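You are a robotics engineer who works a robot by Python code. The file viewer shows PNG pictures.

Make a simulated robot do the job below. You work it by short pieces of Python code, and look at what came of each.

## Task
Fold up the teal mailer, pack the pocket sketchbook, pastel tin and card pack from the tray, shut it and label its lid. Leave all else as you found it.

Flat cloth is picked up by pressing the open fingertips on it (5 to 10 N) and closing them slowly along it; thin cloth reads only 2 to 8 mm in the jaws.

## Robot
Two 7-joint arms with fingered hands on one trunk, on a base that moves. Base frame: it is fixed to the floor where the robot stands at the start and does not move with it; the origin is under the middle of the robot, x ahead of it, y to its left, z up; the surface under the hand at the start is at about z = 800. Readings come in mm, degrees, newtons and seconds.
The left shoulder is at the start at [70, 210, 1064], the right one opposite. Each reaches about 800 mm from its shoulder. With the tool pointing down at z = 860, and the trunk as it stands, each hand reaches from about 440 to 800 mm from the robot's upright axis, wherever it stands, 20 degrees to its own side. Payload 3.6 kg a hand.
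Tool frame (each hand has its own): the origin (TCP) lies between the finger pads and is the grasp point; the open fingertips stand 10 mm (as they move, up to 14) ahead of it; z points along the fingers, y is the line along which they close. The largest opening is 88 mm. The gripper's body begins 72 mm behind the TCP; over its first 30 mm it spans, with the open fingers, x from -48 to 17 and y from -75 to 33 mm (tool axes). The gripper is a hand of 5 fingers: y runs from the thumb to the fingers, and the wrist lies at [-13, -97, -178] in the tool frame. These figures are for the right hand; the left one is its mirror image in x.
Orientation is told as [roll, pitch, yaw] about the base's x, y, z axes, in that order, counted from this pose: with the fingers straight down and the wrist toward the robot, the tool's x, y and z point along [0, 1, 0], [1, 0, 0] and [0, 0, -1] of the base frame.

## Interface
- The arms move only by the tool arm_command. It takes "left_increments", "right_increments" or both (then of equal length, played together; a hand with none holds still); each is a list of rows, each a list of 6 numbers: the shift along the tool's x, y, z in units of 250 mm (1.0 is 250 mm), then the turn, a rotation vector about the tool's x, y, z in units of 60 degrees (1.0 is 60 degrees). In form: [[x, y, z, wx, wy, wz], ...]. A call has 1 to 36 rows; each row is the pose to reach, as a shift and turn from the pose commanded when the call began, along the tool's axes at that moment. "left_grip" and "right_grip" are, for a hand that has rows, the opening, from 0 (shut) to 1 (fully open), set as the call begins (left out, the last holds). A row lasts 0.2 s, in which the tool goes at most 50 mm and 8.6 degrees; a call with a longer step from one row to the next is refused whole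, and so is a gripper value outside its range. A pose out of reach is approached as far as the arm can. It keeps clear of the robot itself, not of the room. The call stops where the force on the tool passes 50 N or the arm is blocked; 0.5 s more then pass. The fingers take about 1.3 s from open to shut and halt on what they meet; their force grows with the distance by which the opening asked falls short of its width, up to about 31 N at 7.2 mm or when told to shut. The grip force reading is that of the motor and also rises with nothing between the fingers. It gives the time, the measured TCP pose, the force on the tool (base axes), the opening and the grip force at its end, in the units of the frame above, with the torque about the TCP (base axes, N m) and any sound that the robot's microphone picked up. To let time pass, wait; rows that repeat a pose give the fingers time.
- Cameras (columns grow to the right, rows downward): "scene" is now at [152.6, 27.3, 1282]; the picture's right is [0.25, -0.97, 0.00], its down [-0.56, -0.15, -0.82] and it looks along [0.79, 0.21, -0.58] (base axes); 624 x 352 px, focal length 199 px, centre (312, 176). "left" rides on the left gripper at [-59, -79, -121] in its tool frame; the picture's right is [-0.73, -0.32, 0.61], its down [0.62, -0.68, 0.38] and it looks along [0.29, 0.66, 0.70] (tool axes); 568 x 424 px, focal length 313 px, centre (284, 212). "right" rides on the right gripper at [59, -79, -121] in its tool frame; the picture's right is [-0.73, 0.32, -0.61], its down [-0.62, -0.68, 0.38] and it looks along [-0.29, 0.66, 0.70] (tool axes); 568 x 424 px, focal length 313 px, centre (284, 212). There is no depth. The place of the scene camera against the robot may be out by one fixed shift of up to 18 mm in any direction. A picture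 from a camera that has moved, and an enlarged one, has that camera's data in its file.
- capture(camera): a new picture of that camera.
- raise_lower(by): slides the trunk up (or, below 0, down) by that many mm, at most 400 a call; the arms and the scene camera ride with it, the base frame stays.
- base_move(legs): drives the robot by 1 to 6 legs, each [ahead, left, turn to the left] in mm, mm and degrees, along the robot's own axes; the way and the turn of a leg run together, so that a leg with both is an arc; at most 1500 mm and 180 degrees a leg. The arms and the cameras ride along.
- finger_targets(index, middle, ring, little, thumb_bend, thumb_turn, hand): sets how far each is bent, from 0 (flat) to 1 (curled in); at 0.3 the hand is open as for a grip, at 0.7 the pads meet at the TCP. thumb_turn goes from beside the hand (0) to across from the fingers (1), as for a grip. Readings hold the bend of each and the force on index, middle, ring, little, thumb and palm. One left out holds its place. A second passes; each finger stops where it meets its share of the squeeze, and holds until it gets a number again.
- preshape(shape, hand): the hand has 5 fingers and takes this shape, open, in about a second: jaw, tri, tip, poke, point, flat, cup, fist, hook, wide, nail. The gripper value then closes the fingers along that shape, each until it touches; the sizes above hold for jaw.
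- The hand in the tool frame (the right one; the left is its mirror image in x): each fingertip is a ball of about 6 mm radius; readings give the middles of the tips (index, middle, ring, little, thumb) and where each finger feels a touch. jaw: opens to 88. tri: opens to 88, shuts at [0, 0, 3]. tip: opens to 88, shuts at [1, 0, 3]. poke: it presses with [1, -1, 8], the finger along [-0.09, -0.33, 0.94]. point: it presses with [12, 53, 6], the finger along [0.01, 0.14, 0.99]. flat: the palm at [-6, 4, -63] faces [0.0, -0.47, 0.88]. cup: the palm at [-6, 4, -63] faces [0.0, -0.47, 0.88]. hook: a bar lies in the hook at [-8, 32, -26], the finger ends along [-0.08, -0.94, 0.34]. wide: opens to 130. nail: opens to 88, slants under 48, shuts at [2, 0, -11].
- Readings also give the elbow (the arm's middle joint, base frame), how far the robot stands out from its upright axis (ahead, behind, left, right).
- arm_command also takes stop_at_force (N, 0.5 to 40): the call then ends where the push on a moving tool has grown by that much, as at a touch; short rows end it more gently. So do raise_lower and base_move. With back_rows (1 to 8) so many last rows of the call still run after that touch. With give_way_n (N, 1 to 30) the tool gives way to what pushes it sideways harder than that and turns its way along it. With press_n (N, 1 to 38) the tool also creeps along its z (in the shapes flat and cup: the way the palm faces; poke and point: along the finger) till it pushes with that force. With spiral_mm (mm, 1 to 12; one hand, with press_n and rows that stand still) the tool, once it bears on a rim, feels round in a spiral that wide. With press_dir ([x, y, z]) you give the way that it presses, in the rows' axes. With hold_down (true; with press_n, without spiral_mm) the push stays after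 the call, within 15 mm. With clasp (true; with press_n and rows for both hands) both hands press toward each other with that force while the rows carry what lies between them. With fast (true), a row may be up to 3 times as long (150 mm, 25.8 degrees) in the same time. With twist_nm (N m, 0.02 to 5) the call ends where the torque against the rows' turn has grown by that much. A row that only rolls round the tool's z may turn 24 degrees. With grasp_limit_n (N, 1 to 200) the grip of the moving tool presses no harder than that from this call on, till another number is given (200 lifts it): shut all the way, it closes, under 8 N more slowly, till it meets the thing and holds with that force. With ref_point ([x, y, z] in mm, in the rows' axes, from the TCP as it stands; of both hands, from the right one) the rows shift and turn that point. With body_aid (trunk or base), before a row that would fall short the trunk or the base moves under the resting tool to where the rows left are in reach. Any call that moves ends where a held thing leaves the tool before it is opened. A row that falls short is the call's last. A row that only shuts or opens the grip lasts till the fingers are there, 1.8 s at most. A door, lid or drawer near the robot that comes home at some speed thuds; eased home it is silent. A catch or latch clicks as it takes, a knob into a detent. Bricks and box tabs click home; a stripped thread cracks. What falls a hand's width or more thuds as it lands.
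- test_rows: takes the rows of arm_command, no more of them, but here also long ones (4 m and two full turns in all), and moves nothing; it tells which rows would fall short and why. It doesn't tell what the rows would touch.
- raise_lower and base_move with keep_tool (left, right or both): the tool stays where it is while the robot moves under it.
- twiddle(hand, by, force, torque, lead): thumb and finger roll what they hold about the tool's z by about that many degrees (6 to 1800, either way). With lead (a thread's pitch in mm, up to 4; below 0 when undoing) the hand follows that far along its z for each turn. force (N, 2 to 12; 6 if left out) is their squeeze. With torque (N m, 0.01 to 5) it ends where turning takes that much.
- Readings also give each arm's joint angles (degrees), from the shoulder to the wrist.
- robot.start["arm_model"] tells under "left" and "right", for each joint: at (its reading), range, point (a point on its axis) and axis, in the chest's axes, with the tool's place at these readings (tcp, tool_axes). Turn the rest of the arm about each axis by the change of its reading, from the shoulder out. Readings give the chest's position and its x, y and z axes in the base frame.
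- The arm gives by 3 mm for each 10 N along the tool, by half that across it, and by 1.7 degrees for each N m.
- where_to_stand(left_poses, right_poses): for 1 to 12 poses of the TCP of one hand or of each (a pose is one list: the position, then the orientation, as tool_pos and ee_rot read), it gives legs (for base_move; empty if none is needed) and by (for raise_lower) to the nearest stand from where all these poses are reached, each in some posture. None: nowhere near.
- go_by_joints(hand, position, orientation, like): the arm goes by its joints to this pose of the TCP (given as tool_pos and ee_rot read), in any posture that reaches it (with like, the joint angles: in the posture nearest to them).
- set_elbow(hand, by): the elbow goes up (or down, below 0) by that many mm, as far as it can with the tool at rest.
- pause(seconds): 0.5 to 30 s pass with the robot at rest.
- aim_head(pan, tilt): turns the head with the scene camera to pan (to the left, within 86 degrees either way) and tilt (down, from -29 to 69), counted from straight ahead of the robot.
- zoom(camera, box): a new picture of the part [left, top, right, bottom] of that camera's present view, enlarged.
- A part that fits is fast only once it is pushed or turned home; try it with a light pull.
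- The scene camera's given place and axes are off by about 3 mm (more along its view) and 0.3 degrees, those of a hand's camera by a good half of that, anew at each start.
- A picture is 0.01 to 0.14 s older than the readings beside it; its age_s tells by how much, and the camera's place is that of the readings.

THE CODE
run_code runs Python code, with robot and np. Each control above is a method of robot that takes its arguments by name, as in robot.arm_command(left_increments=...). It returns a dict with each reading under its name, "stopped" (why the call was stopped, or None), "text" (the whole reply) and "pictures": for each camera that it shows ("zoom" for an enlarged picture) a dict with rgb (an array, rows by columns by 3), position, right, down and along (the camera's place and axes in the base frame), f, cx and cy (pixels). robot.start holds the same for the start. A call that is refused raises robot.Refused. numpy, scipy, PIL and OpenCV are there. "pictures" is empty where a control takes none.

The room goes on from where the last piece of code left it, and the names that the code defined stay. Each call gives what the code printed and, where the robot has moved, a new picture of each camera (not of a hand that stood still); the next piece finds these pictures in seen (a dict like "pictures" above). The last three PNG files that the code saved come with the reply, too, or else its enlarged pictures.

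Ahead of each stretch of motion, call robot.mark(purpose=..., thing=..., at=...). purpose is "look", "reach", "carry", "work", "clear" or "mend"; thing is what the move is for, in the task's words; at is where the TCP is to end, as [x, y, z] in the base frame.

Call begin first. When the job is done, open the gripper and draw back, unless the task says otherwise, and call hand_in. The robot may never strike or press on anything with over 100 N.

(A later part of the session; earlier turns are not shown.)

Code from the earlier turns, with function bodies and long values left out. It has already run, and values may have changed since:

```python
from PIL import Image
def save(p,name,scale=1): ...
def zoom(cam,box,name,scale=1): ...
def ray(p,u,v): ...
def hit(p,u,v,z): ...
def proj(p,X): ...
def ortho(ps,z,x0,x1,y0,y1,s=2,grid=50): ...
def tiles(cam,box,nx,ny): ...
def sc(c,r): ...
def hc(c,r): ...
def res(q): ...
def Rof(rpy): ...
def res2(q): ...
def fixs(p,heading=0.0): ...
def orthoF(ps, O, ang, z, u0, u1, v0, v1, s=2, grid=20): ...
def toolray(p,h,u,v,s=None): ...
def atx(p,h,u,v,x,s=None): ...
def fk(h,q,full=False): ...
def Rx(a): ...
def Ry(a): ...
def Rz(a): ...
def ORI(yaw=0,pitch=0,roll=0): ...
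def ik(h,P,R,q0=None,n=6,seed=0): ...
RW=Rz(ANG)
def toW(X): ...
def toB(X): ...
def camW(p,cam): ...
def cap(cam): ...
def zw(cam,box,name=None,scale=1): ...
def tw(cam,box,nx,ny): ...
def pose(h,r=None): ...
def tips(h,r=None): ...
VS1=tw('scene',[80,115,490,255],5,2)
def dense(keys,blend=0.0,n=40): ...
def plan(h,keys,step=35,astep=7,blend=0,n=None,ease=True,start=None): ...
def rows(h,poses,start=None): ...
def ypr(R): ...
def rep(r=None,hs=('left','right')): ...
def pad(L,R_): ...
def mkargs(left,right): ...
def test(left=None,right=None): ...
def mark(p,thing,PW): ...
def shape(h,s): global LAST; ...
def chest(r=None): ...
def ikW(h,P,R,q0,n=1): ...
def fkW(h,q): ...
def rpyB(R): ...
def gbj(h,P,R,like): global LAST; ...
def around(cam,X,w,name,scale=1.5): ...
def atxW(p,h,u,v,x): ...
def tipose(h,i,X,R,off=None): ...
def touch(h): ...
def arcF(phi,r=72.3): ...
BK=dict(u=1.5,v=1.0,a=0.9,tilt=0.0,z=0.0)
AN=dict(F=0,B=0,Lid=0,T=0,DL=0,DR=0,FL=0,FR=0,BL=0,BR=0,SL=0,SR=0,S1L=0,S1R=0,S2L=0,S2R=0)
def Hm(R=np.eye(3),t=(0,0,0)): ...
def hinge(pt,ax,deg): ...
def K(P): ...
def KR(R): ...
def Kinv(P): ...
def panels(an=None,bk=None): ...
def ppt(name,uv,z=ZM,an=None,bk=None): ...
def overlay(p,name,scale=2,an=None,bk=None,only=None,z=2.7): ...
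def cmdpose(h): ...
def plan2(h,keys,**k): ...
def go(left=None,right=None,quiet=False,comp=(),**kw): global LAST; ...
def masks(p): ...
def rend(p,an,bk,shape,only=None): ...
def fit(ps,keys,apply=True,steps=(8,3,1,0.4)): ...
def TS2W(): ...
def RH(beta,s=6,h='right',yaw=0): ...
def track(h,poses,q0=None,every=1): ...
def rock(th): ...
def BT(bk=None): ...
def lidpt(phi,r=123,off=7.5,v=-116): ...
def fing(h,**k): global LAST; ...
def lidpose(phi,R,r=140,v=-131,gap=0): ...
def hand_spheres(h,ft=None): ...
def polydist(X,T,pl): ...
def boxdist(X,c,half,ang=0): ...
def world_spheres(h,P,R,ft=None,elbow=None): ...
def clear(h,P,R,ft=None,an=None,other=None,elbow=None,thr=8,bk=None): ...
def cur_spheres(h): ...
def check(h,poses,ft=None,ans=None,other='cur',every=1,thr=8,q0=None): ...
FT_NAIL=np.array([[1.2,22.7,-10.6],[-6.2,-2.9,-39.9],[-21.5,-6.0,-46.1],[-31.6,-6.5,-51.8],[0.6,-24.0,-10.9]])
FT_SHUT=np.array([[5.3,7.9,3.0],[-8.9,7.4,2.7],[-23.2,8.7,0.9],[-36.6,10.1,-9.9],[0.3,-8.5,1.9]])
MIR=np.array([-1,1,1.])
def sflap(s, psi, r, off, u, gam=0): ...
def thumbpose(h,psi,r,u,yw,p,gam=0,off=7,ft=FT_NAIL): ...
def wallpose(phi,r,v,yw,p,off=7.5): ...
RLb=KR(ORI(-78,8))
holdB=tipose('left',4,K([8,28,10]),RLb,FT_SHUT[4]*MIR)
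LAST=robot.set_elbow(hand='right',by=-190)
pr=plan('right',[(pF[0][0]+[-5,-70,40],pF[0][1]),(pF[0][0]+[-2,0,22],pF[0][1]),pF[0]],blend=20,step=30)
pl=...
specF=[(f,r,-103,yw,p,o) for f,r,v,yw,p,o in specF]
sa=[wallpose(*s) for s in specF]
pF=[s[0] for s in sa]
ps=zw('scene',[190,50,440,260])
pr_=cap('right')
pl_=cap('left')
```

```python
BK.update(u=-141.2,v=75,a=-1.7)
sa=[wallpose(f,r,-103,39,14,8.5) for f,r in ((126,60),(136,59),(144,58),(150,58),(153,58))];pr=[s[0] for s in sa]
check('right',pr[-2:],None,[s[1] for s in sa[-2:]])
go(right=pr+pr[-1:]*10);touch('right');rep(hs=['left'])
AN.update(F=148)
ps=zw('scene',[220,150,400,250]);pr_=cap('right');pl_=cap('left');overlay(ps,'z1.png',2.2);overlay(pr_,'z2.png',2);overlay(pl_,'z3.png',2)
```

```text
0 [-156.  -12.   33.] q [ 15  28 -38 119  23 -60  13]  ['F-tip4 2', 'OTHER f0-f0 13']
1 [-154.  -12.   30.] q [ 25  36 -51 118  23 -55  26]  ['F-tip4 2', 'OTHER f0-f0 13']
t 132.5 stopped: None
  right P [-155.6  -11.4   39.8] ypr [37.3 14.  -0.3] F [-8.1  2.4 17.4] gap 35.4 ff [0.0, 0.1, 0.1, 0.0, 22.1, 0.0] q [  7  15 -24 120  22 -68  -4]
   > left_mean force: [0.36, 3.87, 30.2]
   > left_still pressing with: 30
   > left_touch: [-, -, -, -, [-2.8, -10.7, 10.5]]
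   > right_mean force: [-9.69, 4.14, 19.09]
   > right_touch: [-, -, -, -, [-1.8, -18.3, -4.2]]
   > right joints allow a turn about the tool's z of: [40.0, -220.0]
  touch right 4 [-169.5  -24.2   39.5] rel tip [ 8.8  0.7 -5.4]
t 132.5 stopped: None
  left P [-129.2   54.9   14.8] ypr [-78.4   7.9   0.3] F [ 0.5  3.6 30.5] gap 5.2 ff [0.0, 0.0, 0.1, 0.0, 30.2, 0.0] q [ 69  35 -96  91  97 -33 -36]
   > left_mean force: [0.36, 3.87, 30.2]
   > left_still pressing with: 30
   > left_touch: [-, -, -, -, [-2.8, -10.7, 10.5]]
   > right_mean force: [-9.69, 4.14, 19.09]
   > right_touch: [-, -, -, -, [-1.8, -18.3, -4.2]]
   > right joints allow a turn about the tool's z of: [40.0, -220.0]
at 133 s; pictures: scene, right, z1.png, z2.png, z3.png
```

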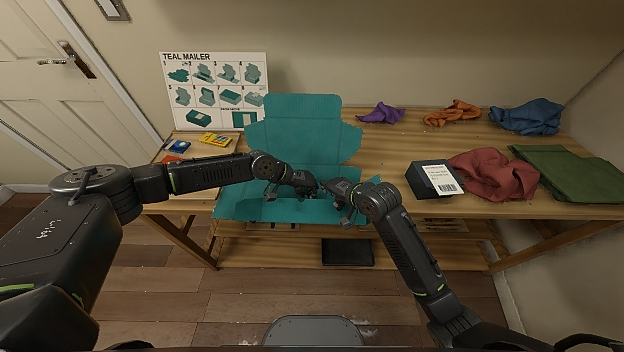

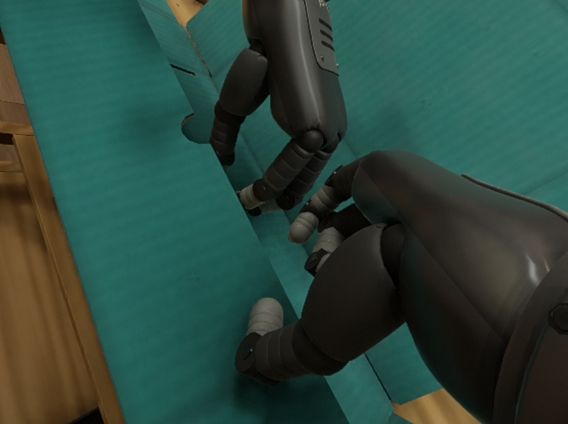

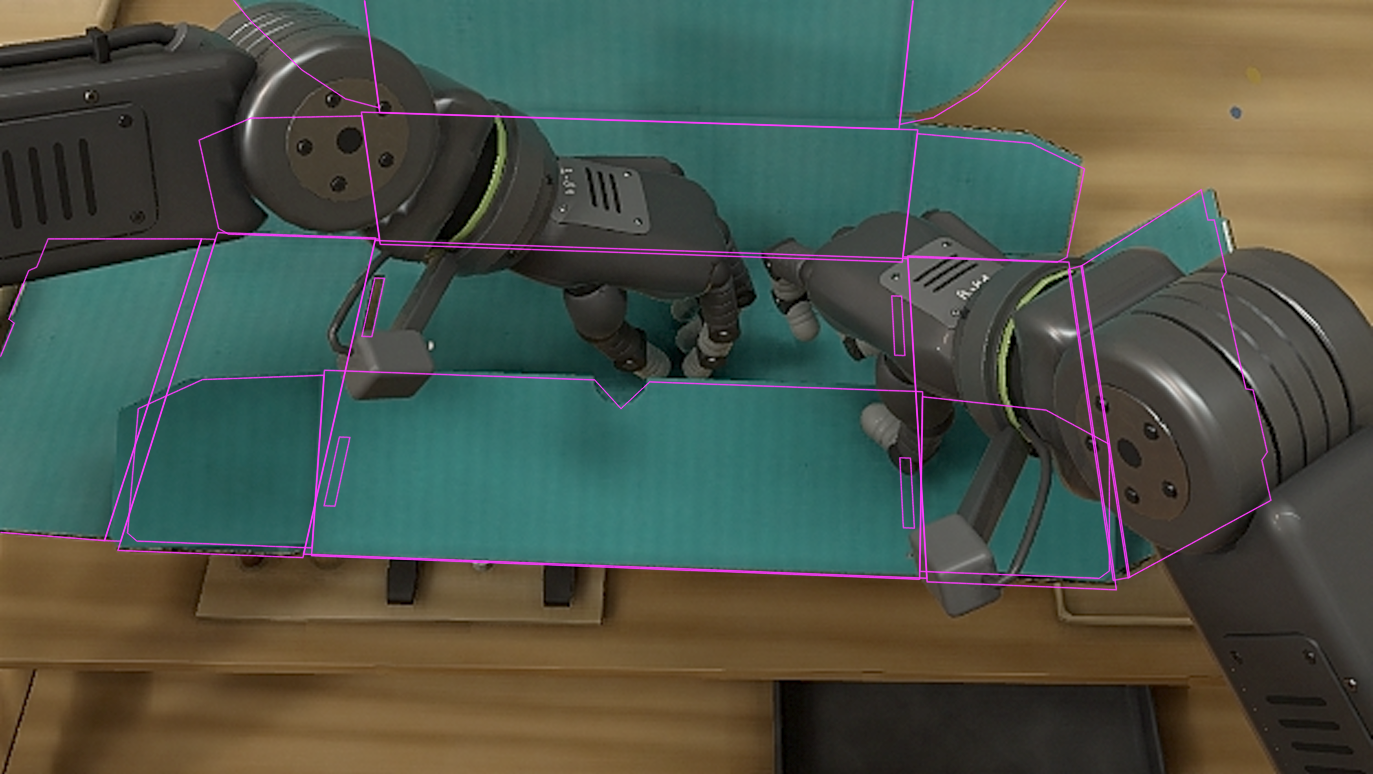

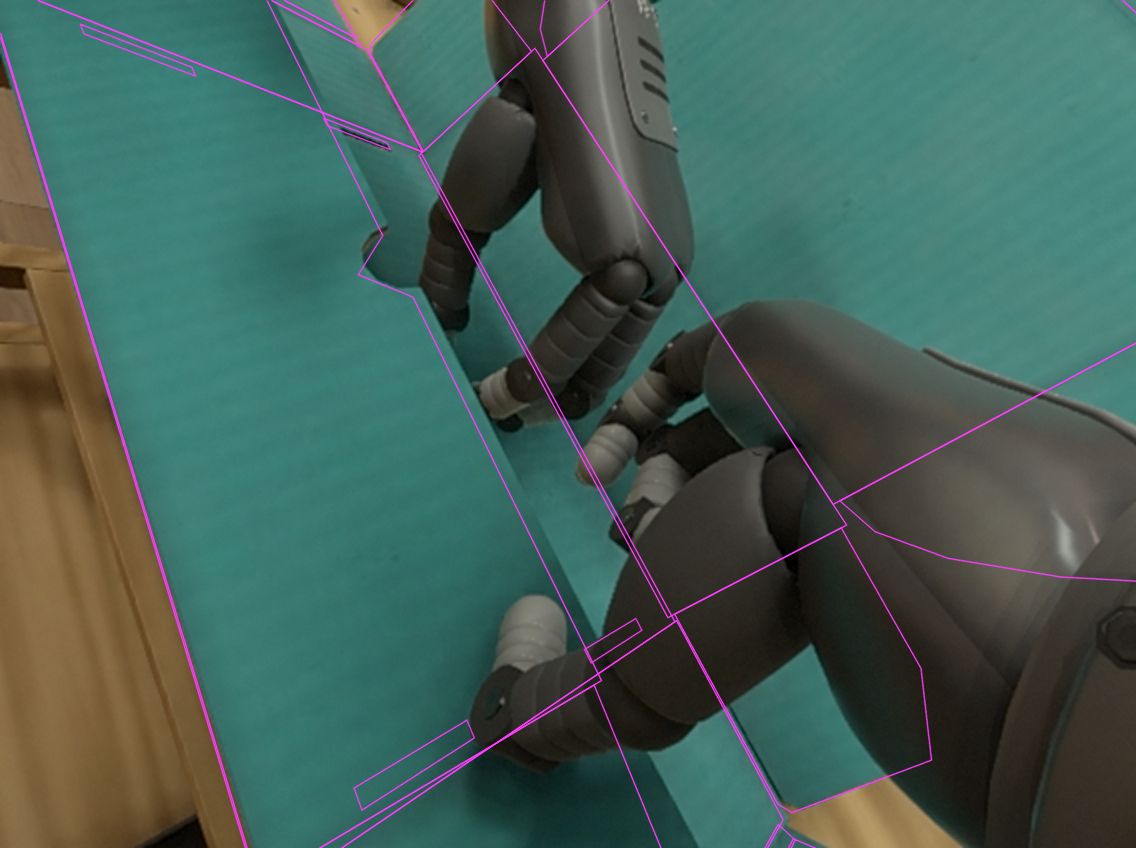

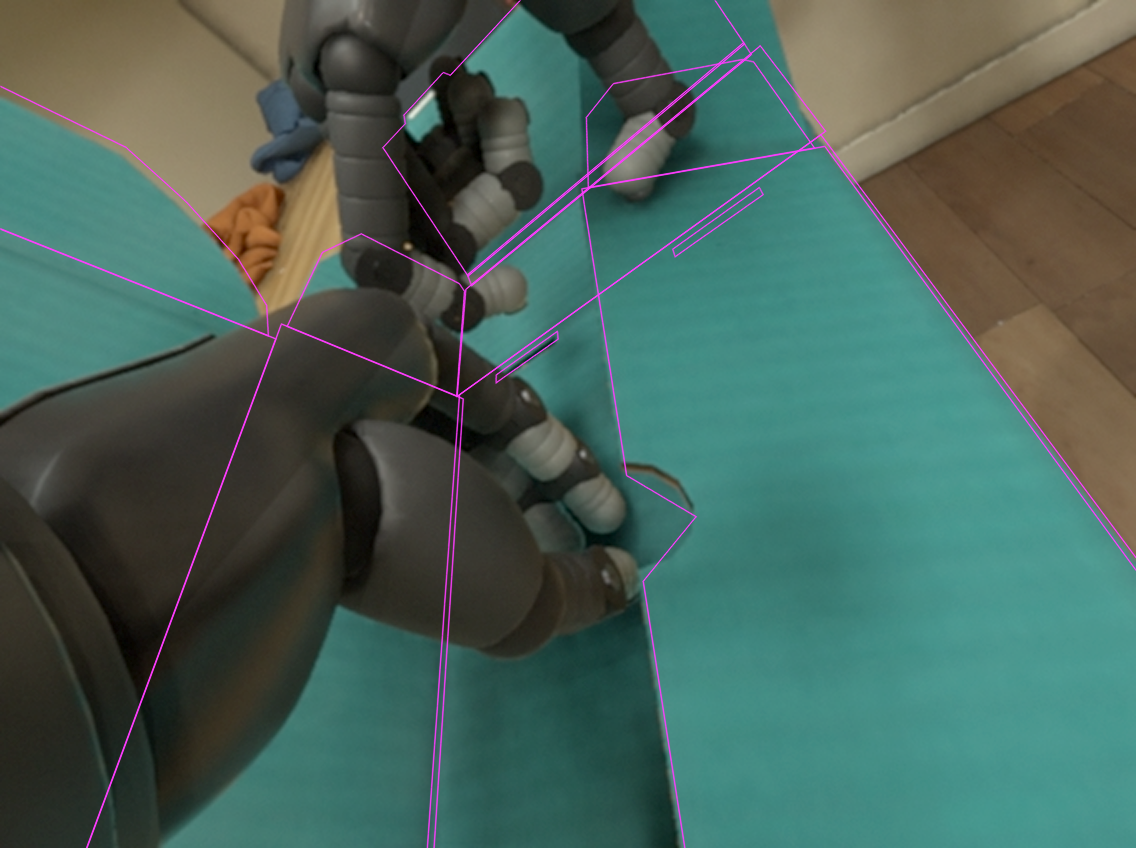

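```python
sa=[wallpose(f,r,-103,39,p,8.5) for f,r,p in ((144,58,14),(134,59,14),(120,61,15),(104,62,16),(89,62,17),(77,64,18),(68,70,19),(64,82,20))];pr=[s[0] for s in sa]
pr+=[(pr[-1][0]+[6,-8,18],KR(ORI(34,20)))]
AN.update(F=76)
check('right',pr[-4:])
mark('clear','front wall of the teal mailer',pr[-1][0])
go(right=pr,comp=['right'])
ps=zw('scene',[190,50,440,260]);pr_=cap('right');pl_=cap('left');fit([ps,pr_,pl_],['u','v','a','F','B']);overlay(ps,'z1.png',2.2);overlay(pr_,'z2.png',2);overlay(pl_,'z3.png',2)
```

```text
0 [-225.  -10.   59.] q [  8  35 -41 135  14 -61  23]  ['F-tip4 1']
1 [-236.   -9.   61.] q [ 15  43 -52 137   9 -58  36]  []
2 [-246.   -9.   69.] q [ 24  48 -62 139   5 -58  47]  []
3 [-240.  -17.   87.] q [ 31  50 -68 142   3 -64  56]  []
t 135.6 stopped: None
  right P [-233.8  -19.4   80.7] ypr [32.7 19.8 -0.2] F [ 0.4 -0.1  0.5] gap 35.6 ff [0.0, 0.0, 0.0, 0.1, 0.0, 0.1] q [ -9  16 -24 141  12 -69   2]
   > left_still pressing with: 30
   > left_touch: [-, -, -, -, [-2.4, -12.7, 10.1]]
   > right joints allow a turn about the tool's z of: [30.0, -300.0]
fit {'u': -142.4, 'v': 73.5, 'a': -0.9, 'F': 80.3, 'B': 75.3} cost 18895
at 136 s; pictures: scene, right, z1.png, z2.png, z3.png
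```

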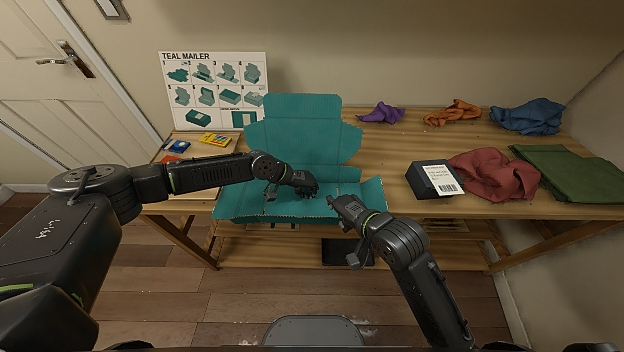

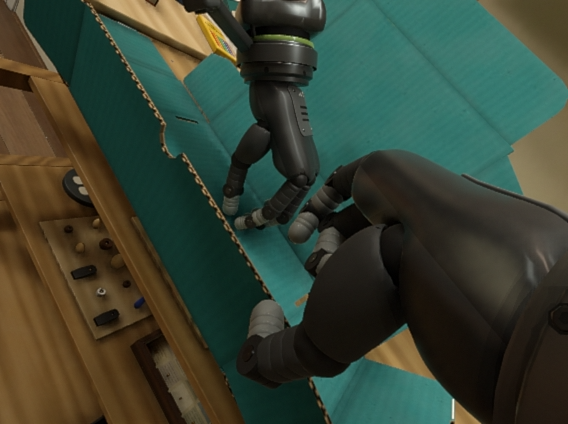

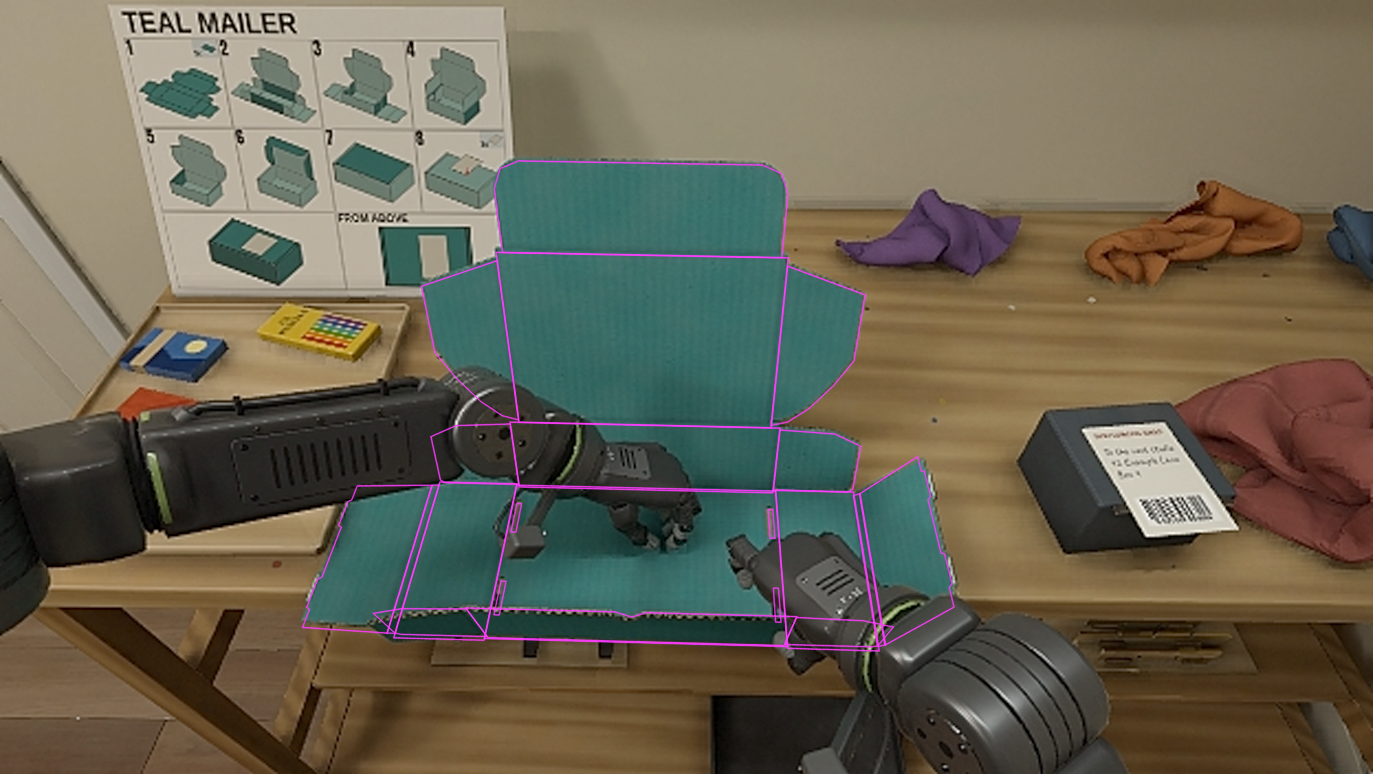

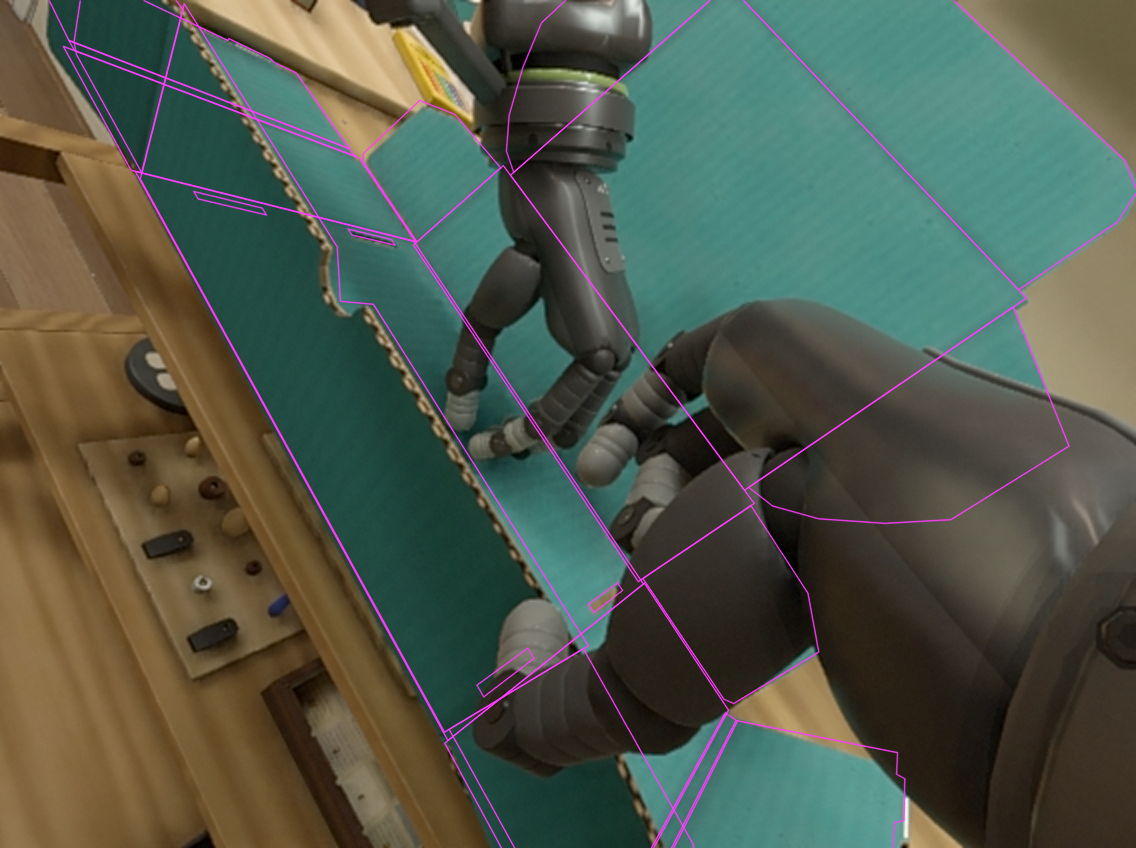

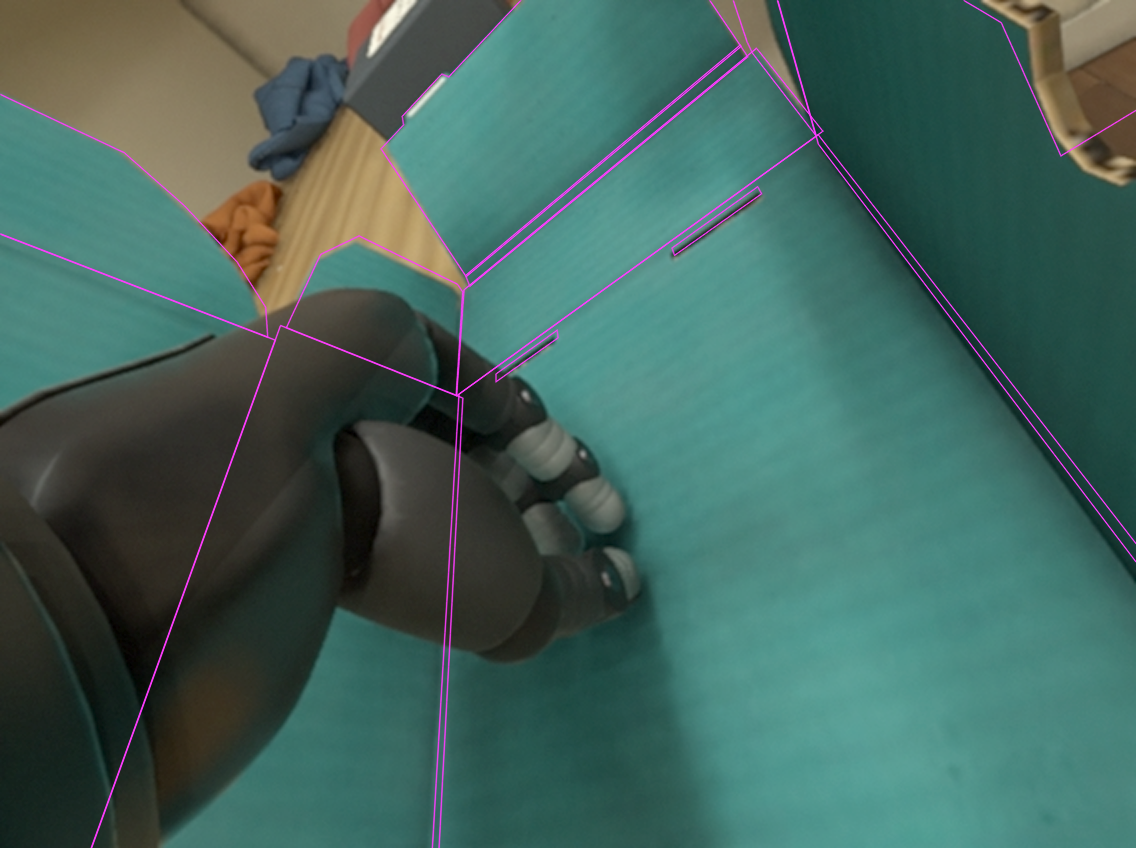

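```python
AN.update(F=79,B=76,FL=-8,FR=-8);BK.update(u=-141.8,v=74.2,a=-1.2)
def earpose(h,name,th,phi,a,zt,fi,yw,p,off=8,roll=0,ft=None):
    ft=(FT_NAIL*(MIR if h=='left' else 1)) if ft is None else ft
    wall=name[0];s=1 if name[1]=='L' else -1;su=1 if wall=='B' else -1
    an=dict(AN);an[wall]=phi;an[name]=th
    f=lambda hh: ppt(name,(su*(79+hh),s*(120+a)),1.35-off,an)
    hh=(zt-f(0)[2])/(f(1)[2]-f(0)[2])
    return tipose(h,fi,f(hh),KR(ORI(-s*yw,p,-s*roll)),ft[fi]),an
holdB=tipose('left',4,K([10,48,10]),RLb,FT_SHUT[4]*MIR)
oL=world_spheres('left',*holdB,FT_SHUT*MIR,ikW('left',*holdB,LAST['left_joint angles'])[2])
specBE=[(0,76,60,90,10,20,16),(0,76,60,48,10,20,14),(3,86,58,47,10,20,8),(14,92,57,46,10,19,7),(30,91,56,46,8,17,7),(48,89,55,46,5,15,7),(66,85,55,47,0,12,7),(84,78,55,49,-5,10,7),(102,72,55,52,-10,10,7),(118,68,55,55,-14,10,7),(131,65,55,56,-16,10,7)]
sa=[earpose('right','BR',t,f,a_,z_,0,yw,p,o) for t,f,a_,z_,yw,p,o in specBE]
check('right',[s[0] for s in sa],None,[s[1] for s in sa],oL,q0=[30,30,-50,100,30,-60,30])
AN2=dict(AN)
```

```text
0 [ -45. -112.   72.] q [ 39  43 -56 109  12 -58  56]  ['DR-f0 -5', 'DR-palm 7']
1 [ -58. -112.   30.] q [ 35  43 -58 107   5 -54  60]  ['BR-f1 3', 'BR-tip0 8']
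2 [ -76. -110.   29.] q [ 31  43 -55 111   3 -56  59]  ['BR-f1 -1', 'BR-tip0 2', 'BR-f0 7']
3 [ -93. -108.   29.] q [ 30  45 -56 114   3 -58  61]  ['BR-f1 -0', 'BR-tip0 1', 'BR-f0 7']
4 [-107. -102.   29.] q [ 33  46 -61 117   3 -63  66]  ['BR-tip0 1', 'BR-f1 1', 'BR-f0 6']
5 [-121.  -91.   30.] q [ 41  46 -71 119   4 -70  74]  ['BR-tip0 1', 'BR-f1 1', 'BR-f0 4']
6 [-130.  -76.   32.] q [ 53  43 -84 119   8 -78  85]  ['BR-tip0 1', 'BR-f1 2', 'BR-f0 3']
7 [-131.  -58.   35.] q [  86   32 -121  117   23  -77  115]  ['BR-f0 -0', 'BR-tip0 1', 'BR-f1 5']
8 [-127.  -39.   38.] q [  96   20 -131  114   32  -77  129]  ['BR-f0 -1', 'BR-tip0 1']
9 [-119.  -23.   41.] q [  99   12 -133  110   40  -76  134]  ['BR-f0 -1', 'BR-tip0 1']
10 [-110.  -11.   42.] q [  99    9 -133  106   43  -75  135]  ['BR-f0 -2', 'BR-tip0 0']
at 136 s; pictures: none, as the robot has not moved
```

```python
specBE=[(0,76,92,92,20,22,12),(0,76,78,68,20,22,13),(0,76,58,52,20,22,12),(3,86,55,51,20,22,8),(14,92,54,51,20,21,7),(30,91,54,50,19,20,7),(48,89,54,50,17,19,7),(66,85,55,50,14,18,7.5),(84,78,57,51,11,17,8),(102,72,58,54,9,17,9),(118,68,59,57,8,17,10),(131,65,59,58,8,17,11)]
saB=[earpose('right','BR',t,f,a_,z_,0,yw,p,o) for t,f,a_,z_,yw,p,o in specBE]
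q=check('right',[s[0] for s in saB],None,[s[1] for s in saB],oL,q0=[30,30,-50,100,30,-60,30])
AN['BR']=66
specFE=[(-8,79,55,92,40,15,16),(-8,79,55,54,40,15,14),(0,87,55,53,40,15,8.5),(14,92,55,53,42,15,8),(30,91,55,52,46,14,8),(48,89,55,52,52,13,8),(66,86,55,52,58,12,8),(84,80,55,53,65,11,8),(102,75,55,55,72,10,8),(118,71,55,57,78,10,8),(132,68,55,58,82,10,8)]
saF=[earpose('right','FR',t,f,a_,z_,4,yw,p,o) for t,f,a_,z_,yw,p,o in specFE]
q=check('right',[s[0] for s in saF],None,[s[1] for s in saF],oL,q0=q)
AN['BR']=0
```

```text
0 [ -48. -147.   74.] q [ 32  50 -47 109  24 -43  39]  []
1 [ -53. -133.   50.] q [ 36  50 -56 107  17 -41  48]  ['S2R-th 6', 'S2R-tip4 8']
2 [ -57. -113.   34.] q [ 33  46 -55 106  12 -42  49]  ['BR-tip0 6', 'BR-f1 6']
3 [ -74. -110.   33.] q [ 31  47 -55 110  10 -43  51]  ['BR-tip0 2', 'BR-f1 2', 'BR-f0 6']
4 [ -91. -108.   33.] q [ 30  49 -56 113   9 -46  53]  ['BR-tip0 1', 'BR-f1 3', 'BR-f0 6']
5 [-105. -104.   32.] q [ 30  49 -57 116   7 -49  56]  ['BR-tip0 1', 'BR-f1 4', 'BR-f0 4']
6 [-118.  -94.   33.] q [ 30  48 -59 119   5 -54  59]  ['BR-tip0 1', 'BR-f0 2', 'BR-f1 5']
7 [-127.  -81.   33.] q [ 29  45 -58 120   2 -61  60]  ['BR-f0 0', 'BR-tip0 1', 'BR-f1 7']
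8 [-130.  -65.   34.] q [ 26  39 -55 120   0 -68  58]  ['BR-f0 -2', 'BR-tip0 2']
9 [-128.  -47.   37.] q [ 16  27 -43 119  -5 -71  45]  ['BR-f0 -3', 'BR-tip0 2']
10 [-122.  -31.   40.] q [  7  10 -30 117 -11 -70  27]  ['BR-f0 -2', 'BR-tip0 3']
11 [-114.  -20.   41.] q [  8   6 -29 115 -12 -70  25]  ['BR-f0 -0', 'BR-tip0 4']
0 [-245.  -80.   88.] q [  5  53 -31 143  29 -57  24]  []
1 [-236.  -80.   50.] q [ 13  59 -47 137  22 -47  34]  ['FR-tip4 6']
2 [-215.  -83.   49.] q [ 24  61 -57 133  23 -44  38]  ['FR-tip4 1']
3 [-197.  -83.   49.] q [ 31  61 -62 129  27 -41  35]  ['FR-tip4 0']
4 [-184.  -78.   47.] q [ 35  59 -63 125  37 -39  26]  ['FR-tip4 0']
5 [-173.  -68.   47.] q [ 40  57 -65 121  48 -38  14]  ['FR-tip4 0']
6 [-166.  -53.   46.] q [ 44  54 -67 116  58 -38   3]  ['FR-tip4 0']
7 [-166.  -36.   47.] q [ 48  51 -71 113  66 -40  -7]  ['FR-tip4 -0']
8 [-171.  -18.   48.] q [ 52  47 -74 111  74 -41 -15]  ['FR-tip4 -0', 'FR-tip1 7']
9 [-180.   -1.   50.] q [ 54  45 -76 110  79 -42 -21]  ['FR-tip4 -0']
10 [-191.   11.   51.] q [ 55  44 -77 110  81 -43 -24]  ['FR-tip4 -0']
at 136 s; pictures: none, as the robot has not moved
```

```python
def liftoff(h,dz=24):
    P,R=pose(h);return [(P+[0,0,dz*0.4],R),(P+[0,0,dz*0.85],R)],(P+[0,0,dz],R)
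pB=[s[0] for s in saB]
pr=plan('right',[(np.array([-190,-60,118.]),KR(ORI(28,21))),(pB[0][0]+[-15,0,28],pB[0][1]),pB[0],pB[1],pB[2]],blend=16,step=26)
l0,ls=liftoff('left',26)
pl=l0+plan('left',[(holdB[0]+[0,0,28],RLb),(holdB[0]+[0,0,8],RLb)],blend=10,step=16,start=ls)
check('right',pr,None,None,oL);print();check('left',pl,None,None,None,every=2)
test(pl,pr)
```

```text
0 [-225.  -27.   88.] q [  4  34 -36 141  11 -66  25]  []
1 [-209.  -42.  102.] q [ 17  45 -45 141  12 -64  41]  []
2 [-193.  -57.  114.] q [ 39  56 -65 140  11 -61  59]  []
3 [-173.  -72.  116.] q [ 48  59 -73 137  12 -57  64]  []
4 [-152.  -86.  113.] q [ 48  60 -71 133  14 -54  62]  []
5 [-131. -100.  110.] q [ 47  60 -68 129  16 -51  60]  []
6 [-110. -114.  108.] q [ 46  60 -66 125  18 -49  58]  []
7 [ -89. -129.  105.] q [ 46  59 -64 121  20 -46  56]  []
8 [ -69. -142.  101.] q [ 45  58 -63 116  22 -44  53]  []
9 [ -53. -146.   82.] q [ 42  55 -60 111  21 -41  50]  []
10 [ -51. -138.   59.] q [ 38  51 -57 108  18 -41  49]  ['S2R-th 6']
11 [ -55. -121.   41.] q [ 34  48 -56 107  14 -41  49]  ['BR-tip0 7']
12 [ -57. -113.   34.] q [ 33  46 -55 106  12 -42  49]  ['BR-tip0 6', 'BR-f1 6']

0 [-129.   55.   25.] q [ 57  35 -77  92  87 -45 -34]  []
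2 [-129.   63.   41.] q [ 59  37 -78  94  89 -45 -33]  []
4 [-129.   93.   41.] q [ 58  41 -76  95  92 -46 -38]  []
6 [-129.  114.   28.] q [ 56  43 -74  94  94 -47 -44]  []
7 [-129.  114.   21.] q [ 55  42 -74  93  94 -46 -44]  ['base-tip4 8']
TEST every row is in reach
left fingertips at the last pose, as now bent (base frame): [[525.0, 319.0, 804.0], [539.0, 319.0, 804.0], [552.0, 318.0, 807.0], [565.0, 316.0, 817.0], [531.0, 337.0, 802.0]]
right fingertips at the last pose, as now bent (base frame): [[558.0, 94.0, 850.0], [523.0, 84.0, 867.0], [519.0, 69.0, 872.0], [517.0, 59.0, 878.0], [514.0, 91.0, 833.0]]
at 136 s; pictures: scene
```

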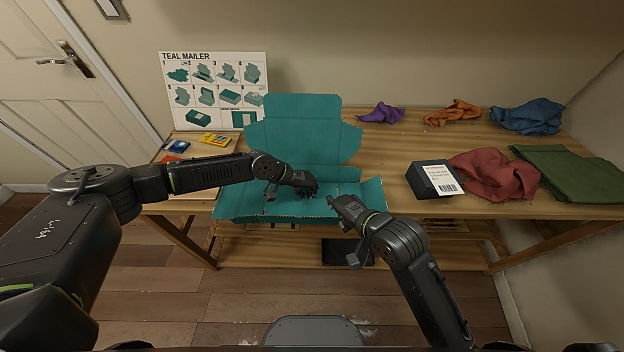

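```python
def cmdpose(h,show=True):
    t=robot.test_rows(**{h+'_increments':[[0,0,0,0,0,0]]})
    k=[k for k in t if 'fingertips' in k and k.startswith(h)]
    if k: F=np.array(t[k[0]],float)
    else:
        import ast;ln=[l for l in t['text'].split('\n') if l.startswith(h+' fingertips')][0];F=np.array(ast.literal_eval(ln.split('): ')[1]),float)
    d=(toW(F)-tips(h)).mean(0);P,R=pose(h)
    if show: print('cmd offset',h,d.round(1))
    return P+d,R
cmdpose('left');cmdpose('right');print(LAST['chest position'])
```

```text
cmd offset left [ -0.2  -1.5 -15.1]
cmd offset right [-1.4 -1.  -0.8]
[33.3, 376.2, 1165.6]
at 136 s; pictures: scene
```

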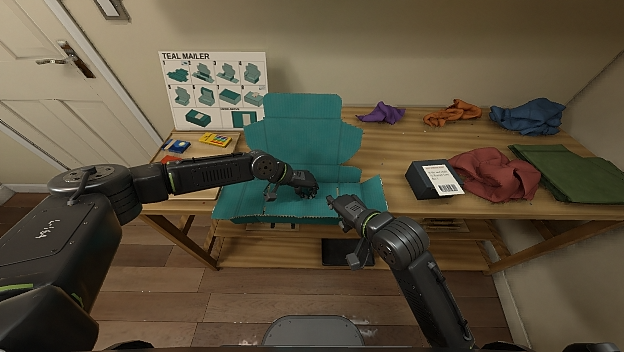

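```python
def hold(h,ps_,n=28):
    P,R=ps_;go(**{h:[(P,R)]*4},press_n=n,press_dir=[float(x) for x in R.T@np.array([0,0,-1.])],hold_down=True,quiet=True);rep(hs=[h]);print(Kinv(tips(h)[4]).round(1))
def rep(r=None,hs=('left','right')):
    r=r or LAST
    print('t',r['clock'],'stopped:',r['stopped'])
    for h in hs:
        P,R=pose(h,r)
        print(' ',h,'P',P.round(1),'ypr',ypr(R),'F',(RW.T@np.array(r[h+'_wrist_force'])).round(1),'gap',r[h+'_finger_gap'],'ff',r[h+'_finger forces'],'q',np.round(r[h+'_joint angles']).astype(int))
    known=set(robot.start.keys())|{'left_touch','right_touch','left joints allow a turn about the tool\'s z of','right joints allow a turn about the tool\'s z of','left_mean force','right_mean force'}
    for ln in r['text'].split('\n'):
        if ln.split(':')[0] not in known and ln.strip(): print('   >',ln)
def look(keys=None,box=[170,50,430,260],only=None,cams=('right','left')):
    global ps,pr_,pl_
    ps=zw('scene',box);pr_=cap('right');pl_=cap('left')
    if keys: fit([ps,pr_,pl_],keys)
    overlay(ps,'z1.png',2.2,only=only)
    if 'right' in cams: overlay(pr_,'z2.png',2,only=only)
    if 'left' in cams: overlay(pl_,'z3.png',2,only=only)
mark('reach','back right ear of the teal mailer',pB[2][0])
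go(pl,pr,comp=['left'])
hold('left',holdB,26)
look(['u','v','a','B'])
```

```text
cmd offset left [ -0.2  -1.5 -15.1]
t 139.2 stopped: None
  left P [-127.7  115.    20.1] ypr [-78.9   8.   -0.3] F [-0.3  0.5  0.2] gap 5.4 ff [0.1, 0.0, 0.1, 0.1, 0.1, 0.1] q [ 67  44 -92  94 104 -37 -46]
  right P [ -57.2 -114.8   31.4] ypr [18.7 21.8  0.3] F [0.4 0.  2. ] gap 34.8 ff [0.1, 1.3, 0.0, 0.1, 0.0, 0.0] q [  9  14 -11 108  20 -54  -3]
t 140.6 stopped: None
  left P [-129.8  114.1   13.4] ypr [-78.9   7.8   0.6] F [-1.7  7.7 28.2] gap 4.8 ff [0.0, 0.1, 0.0, 0.0, 28.1, 0.1] q [ 67  44 -92  93 103 -36 -47]
   > left_still pressing with: 26
[ 9.8 48.1 10.5]
fit {'u': -140.2, 'v': 70.8, 'a': -1.3, 'B': 74.3} cost 12304
at 141 s; pictures: scene, right, left, z1.png, z2.png, z3.png
```

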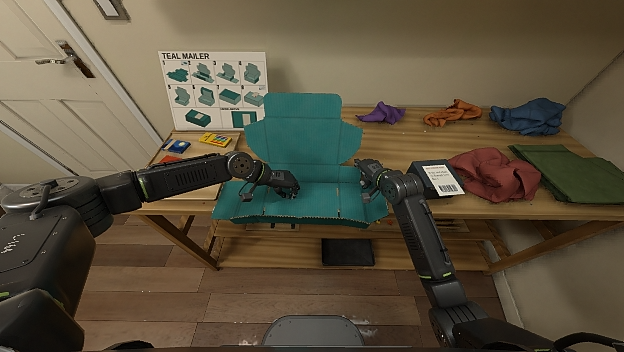

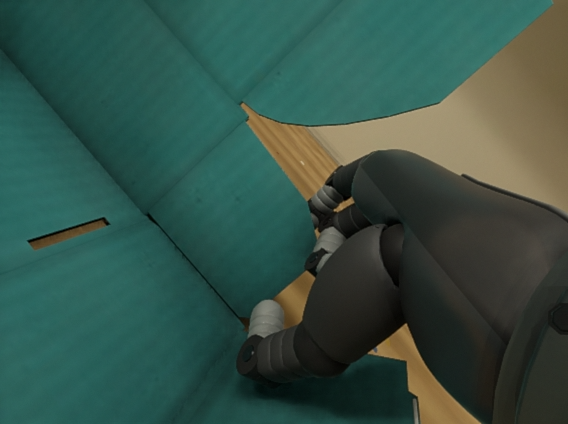

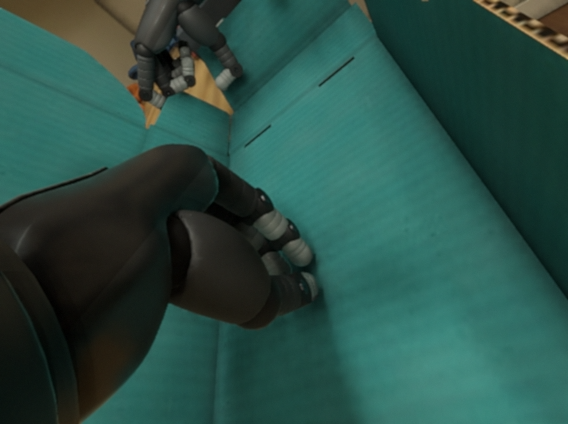

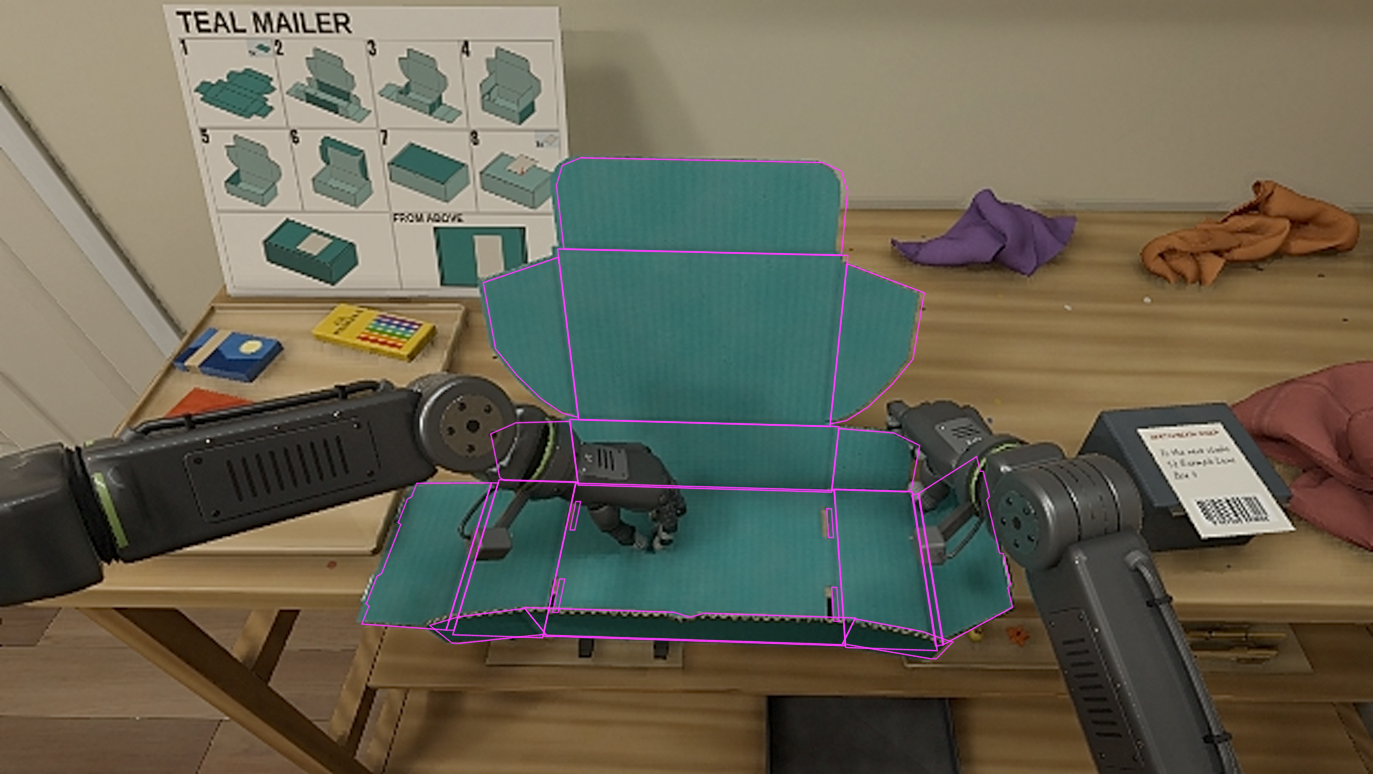

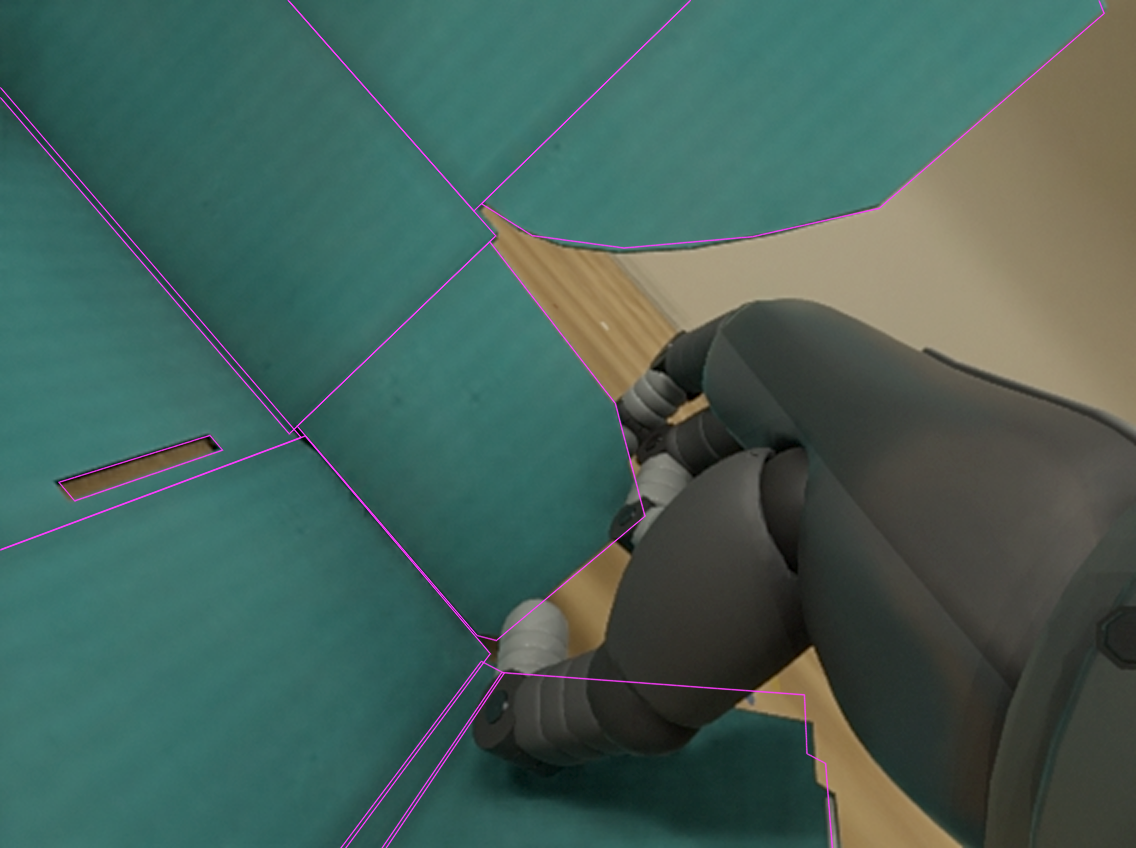

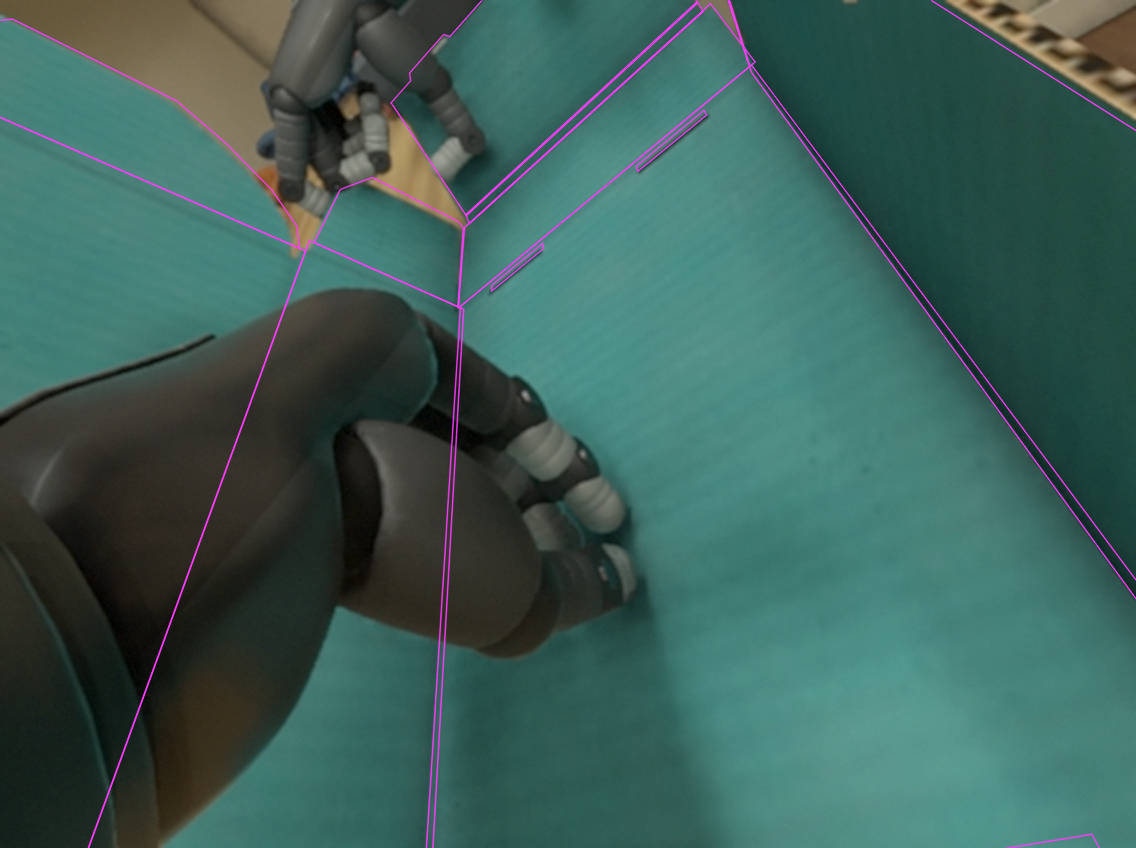

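```python
BK.update(u=-140.8,v=72.3,a=-1.3);AN.update(FL=-3,FR=-3,B=75)
saB=[earpose('right','BR',t,f,a_,z_+1,0,yw,p,o) for t,f,a_,z_,yw,p,o in specBE[3:]]
pr=[s[0] for s in saB]
mark('work','fold in the back right ear',pr[-1][0])
go(right=pr+pr[-1:]*4);touch('right')
AN.update(BR=131,B=65)
look(['B'],only=['B','BR','base','SR','S2R','Lid','DR','FR'])
```

```text
t 144.5 stopped: None
  right P [-113.4  -21.8   43. ] ypr [ 6.8 17.   0.2] F [-0.2  0.   0.1] gap 34.3 ff [0.6, 0.0, 0.0, 0.1, 0.0, 0.1] q [ 11  11 -33 116 -11 -71  31]
   > left_still pressing with: 26
  touch right 0 [-80.5 -12.7  66.8] rel tip [13.9  5.7  7.3]
fit {'B': 66.8} cost 10670
at 145 s; pictures: scene, right, z1.png, z2.png, z3.png
```

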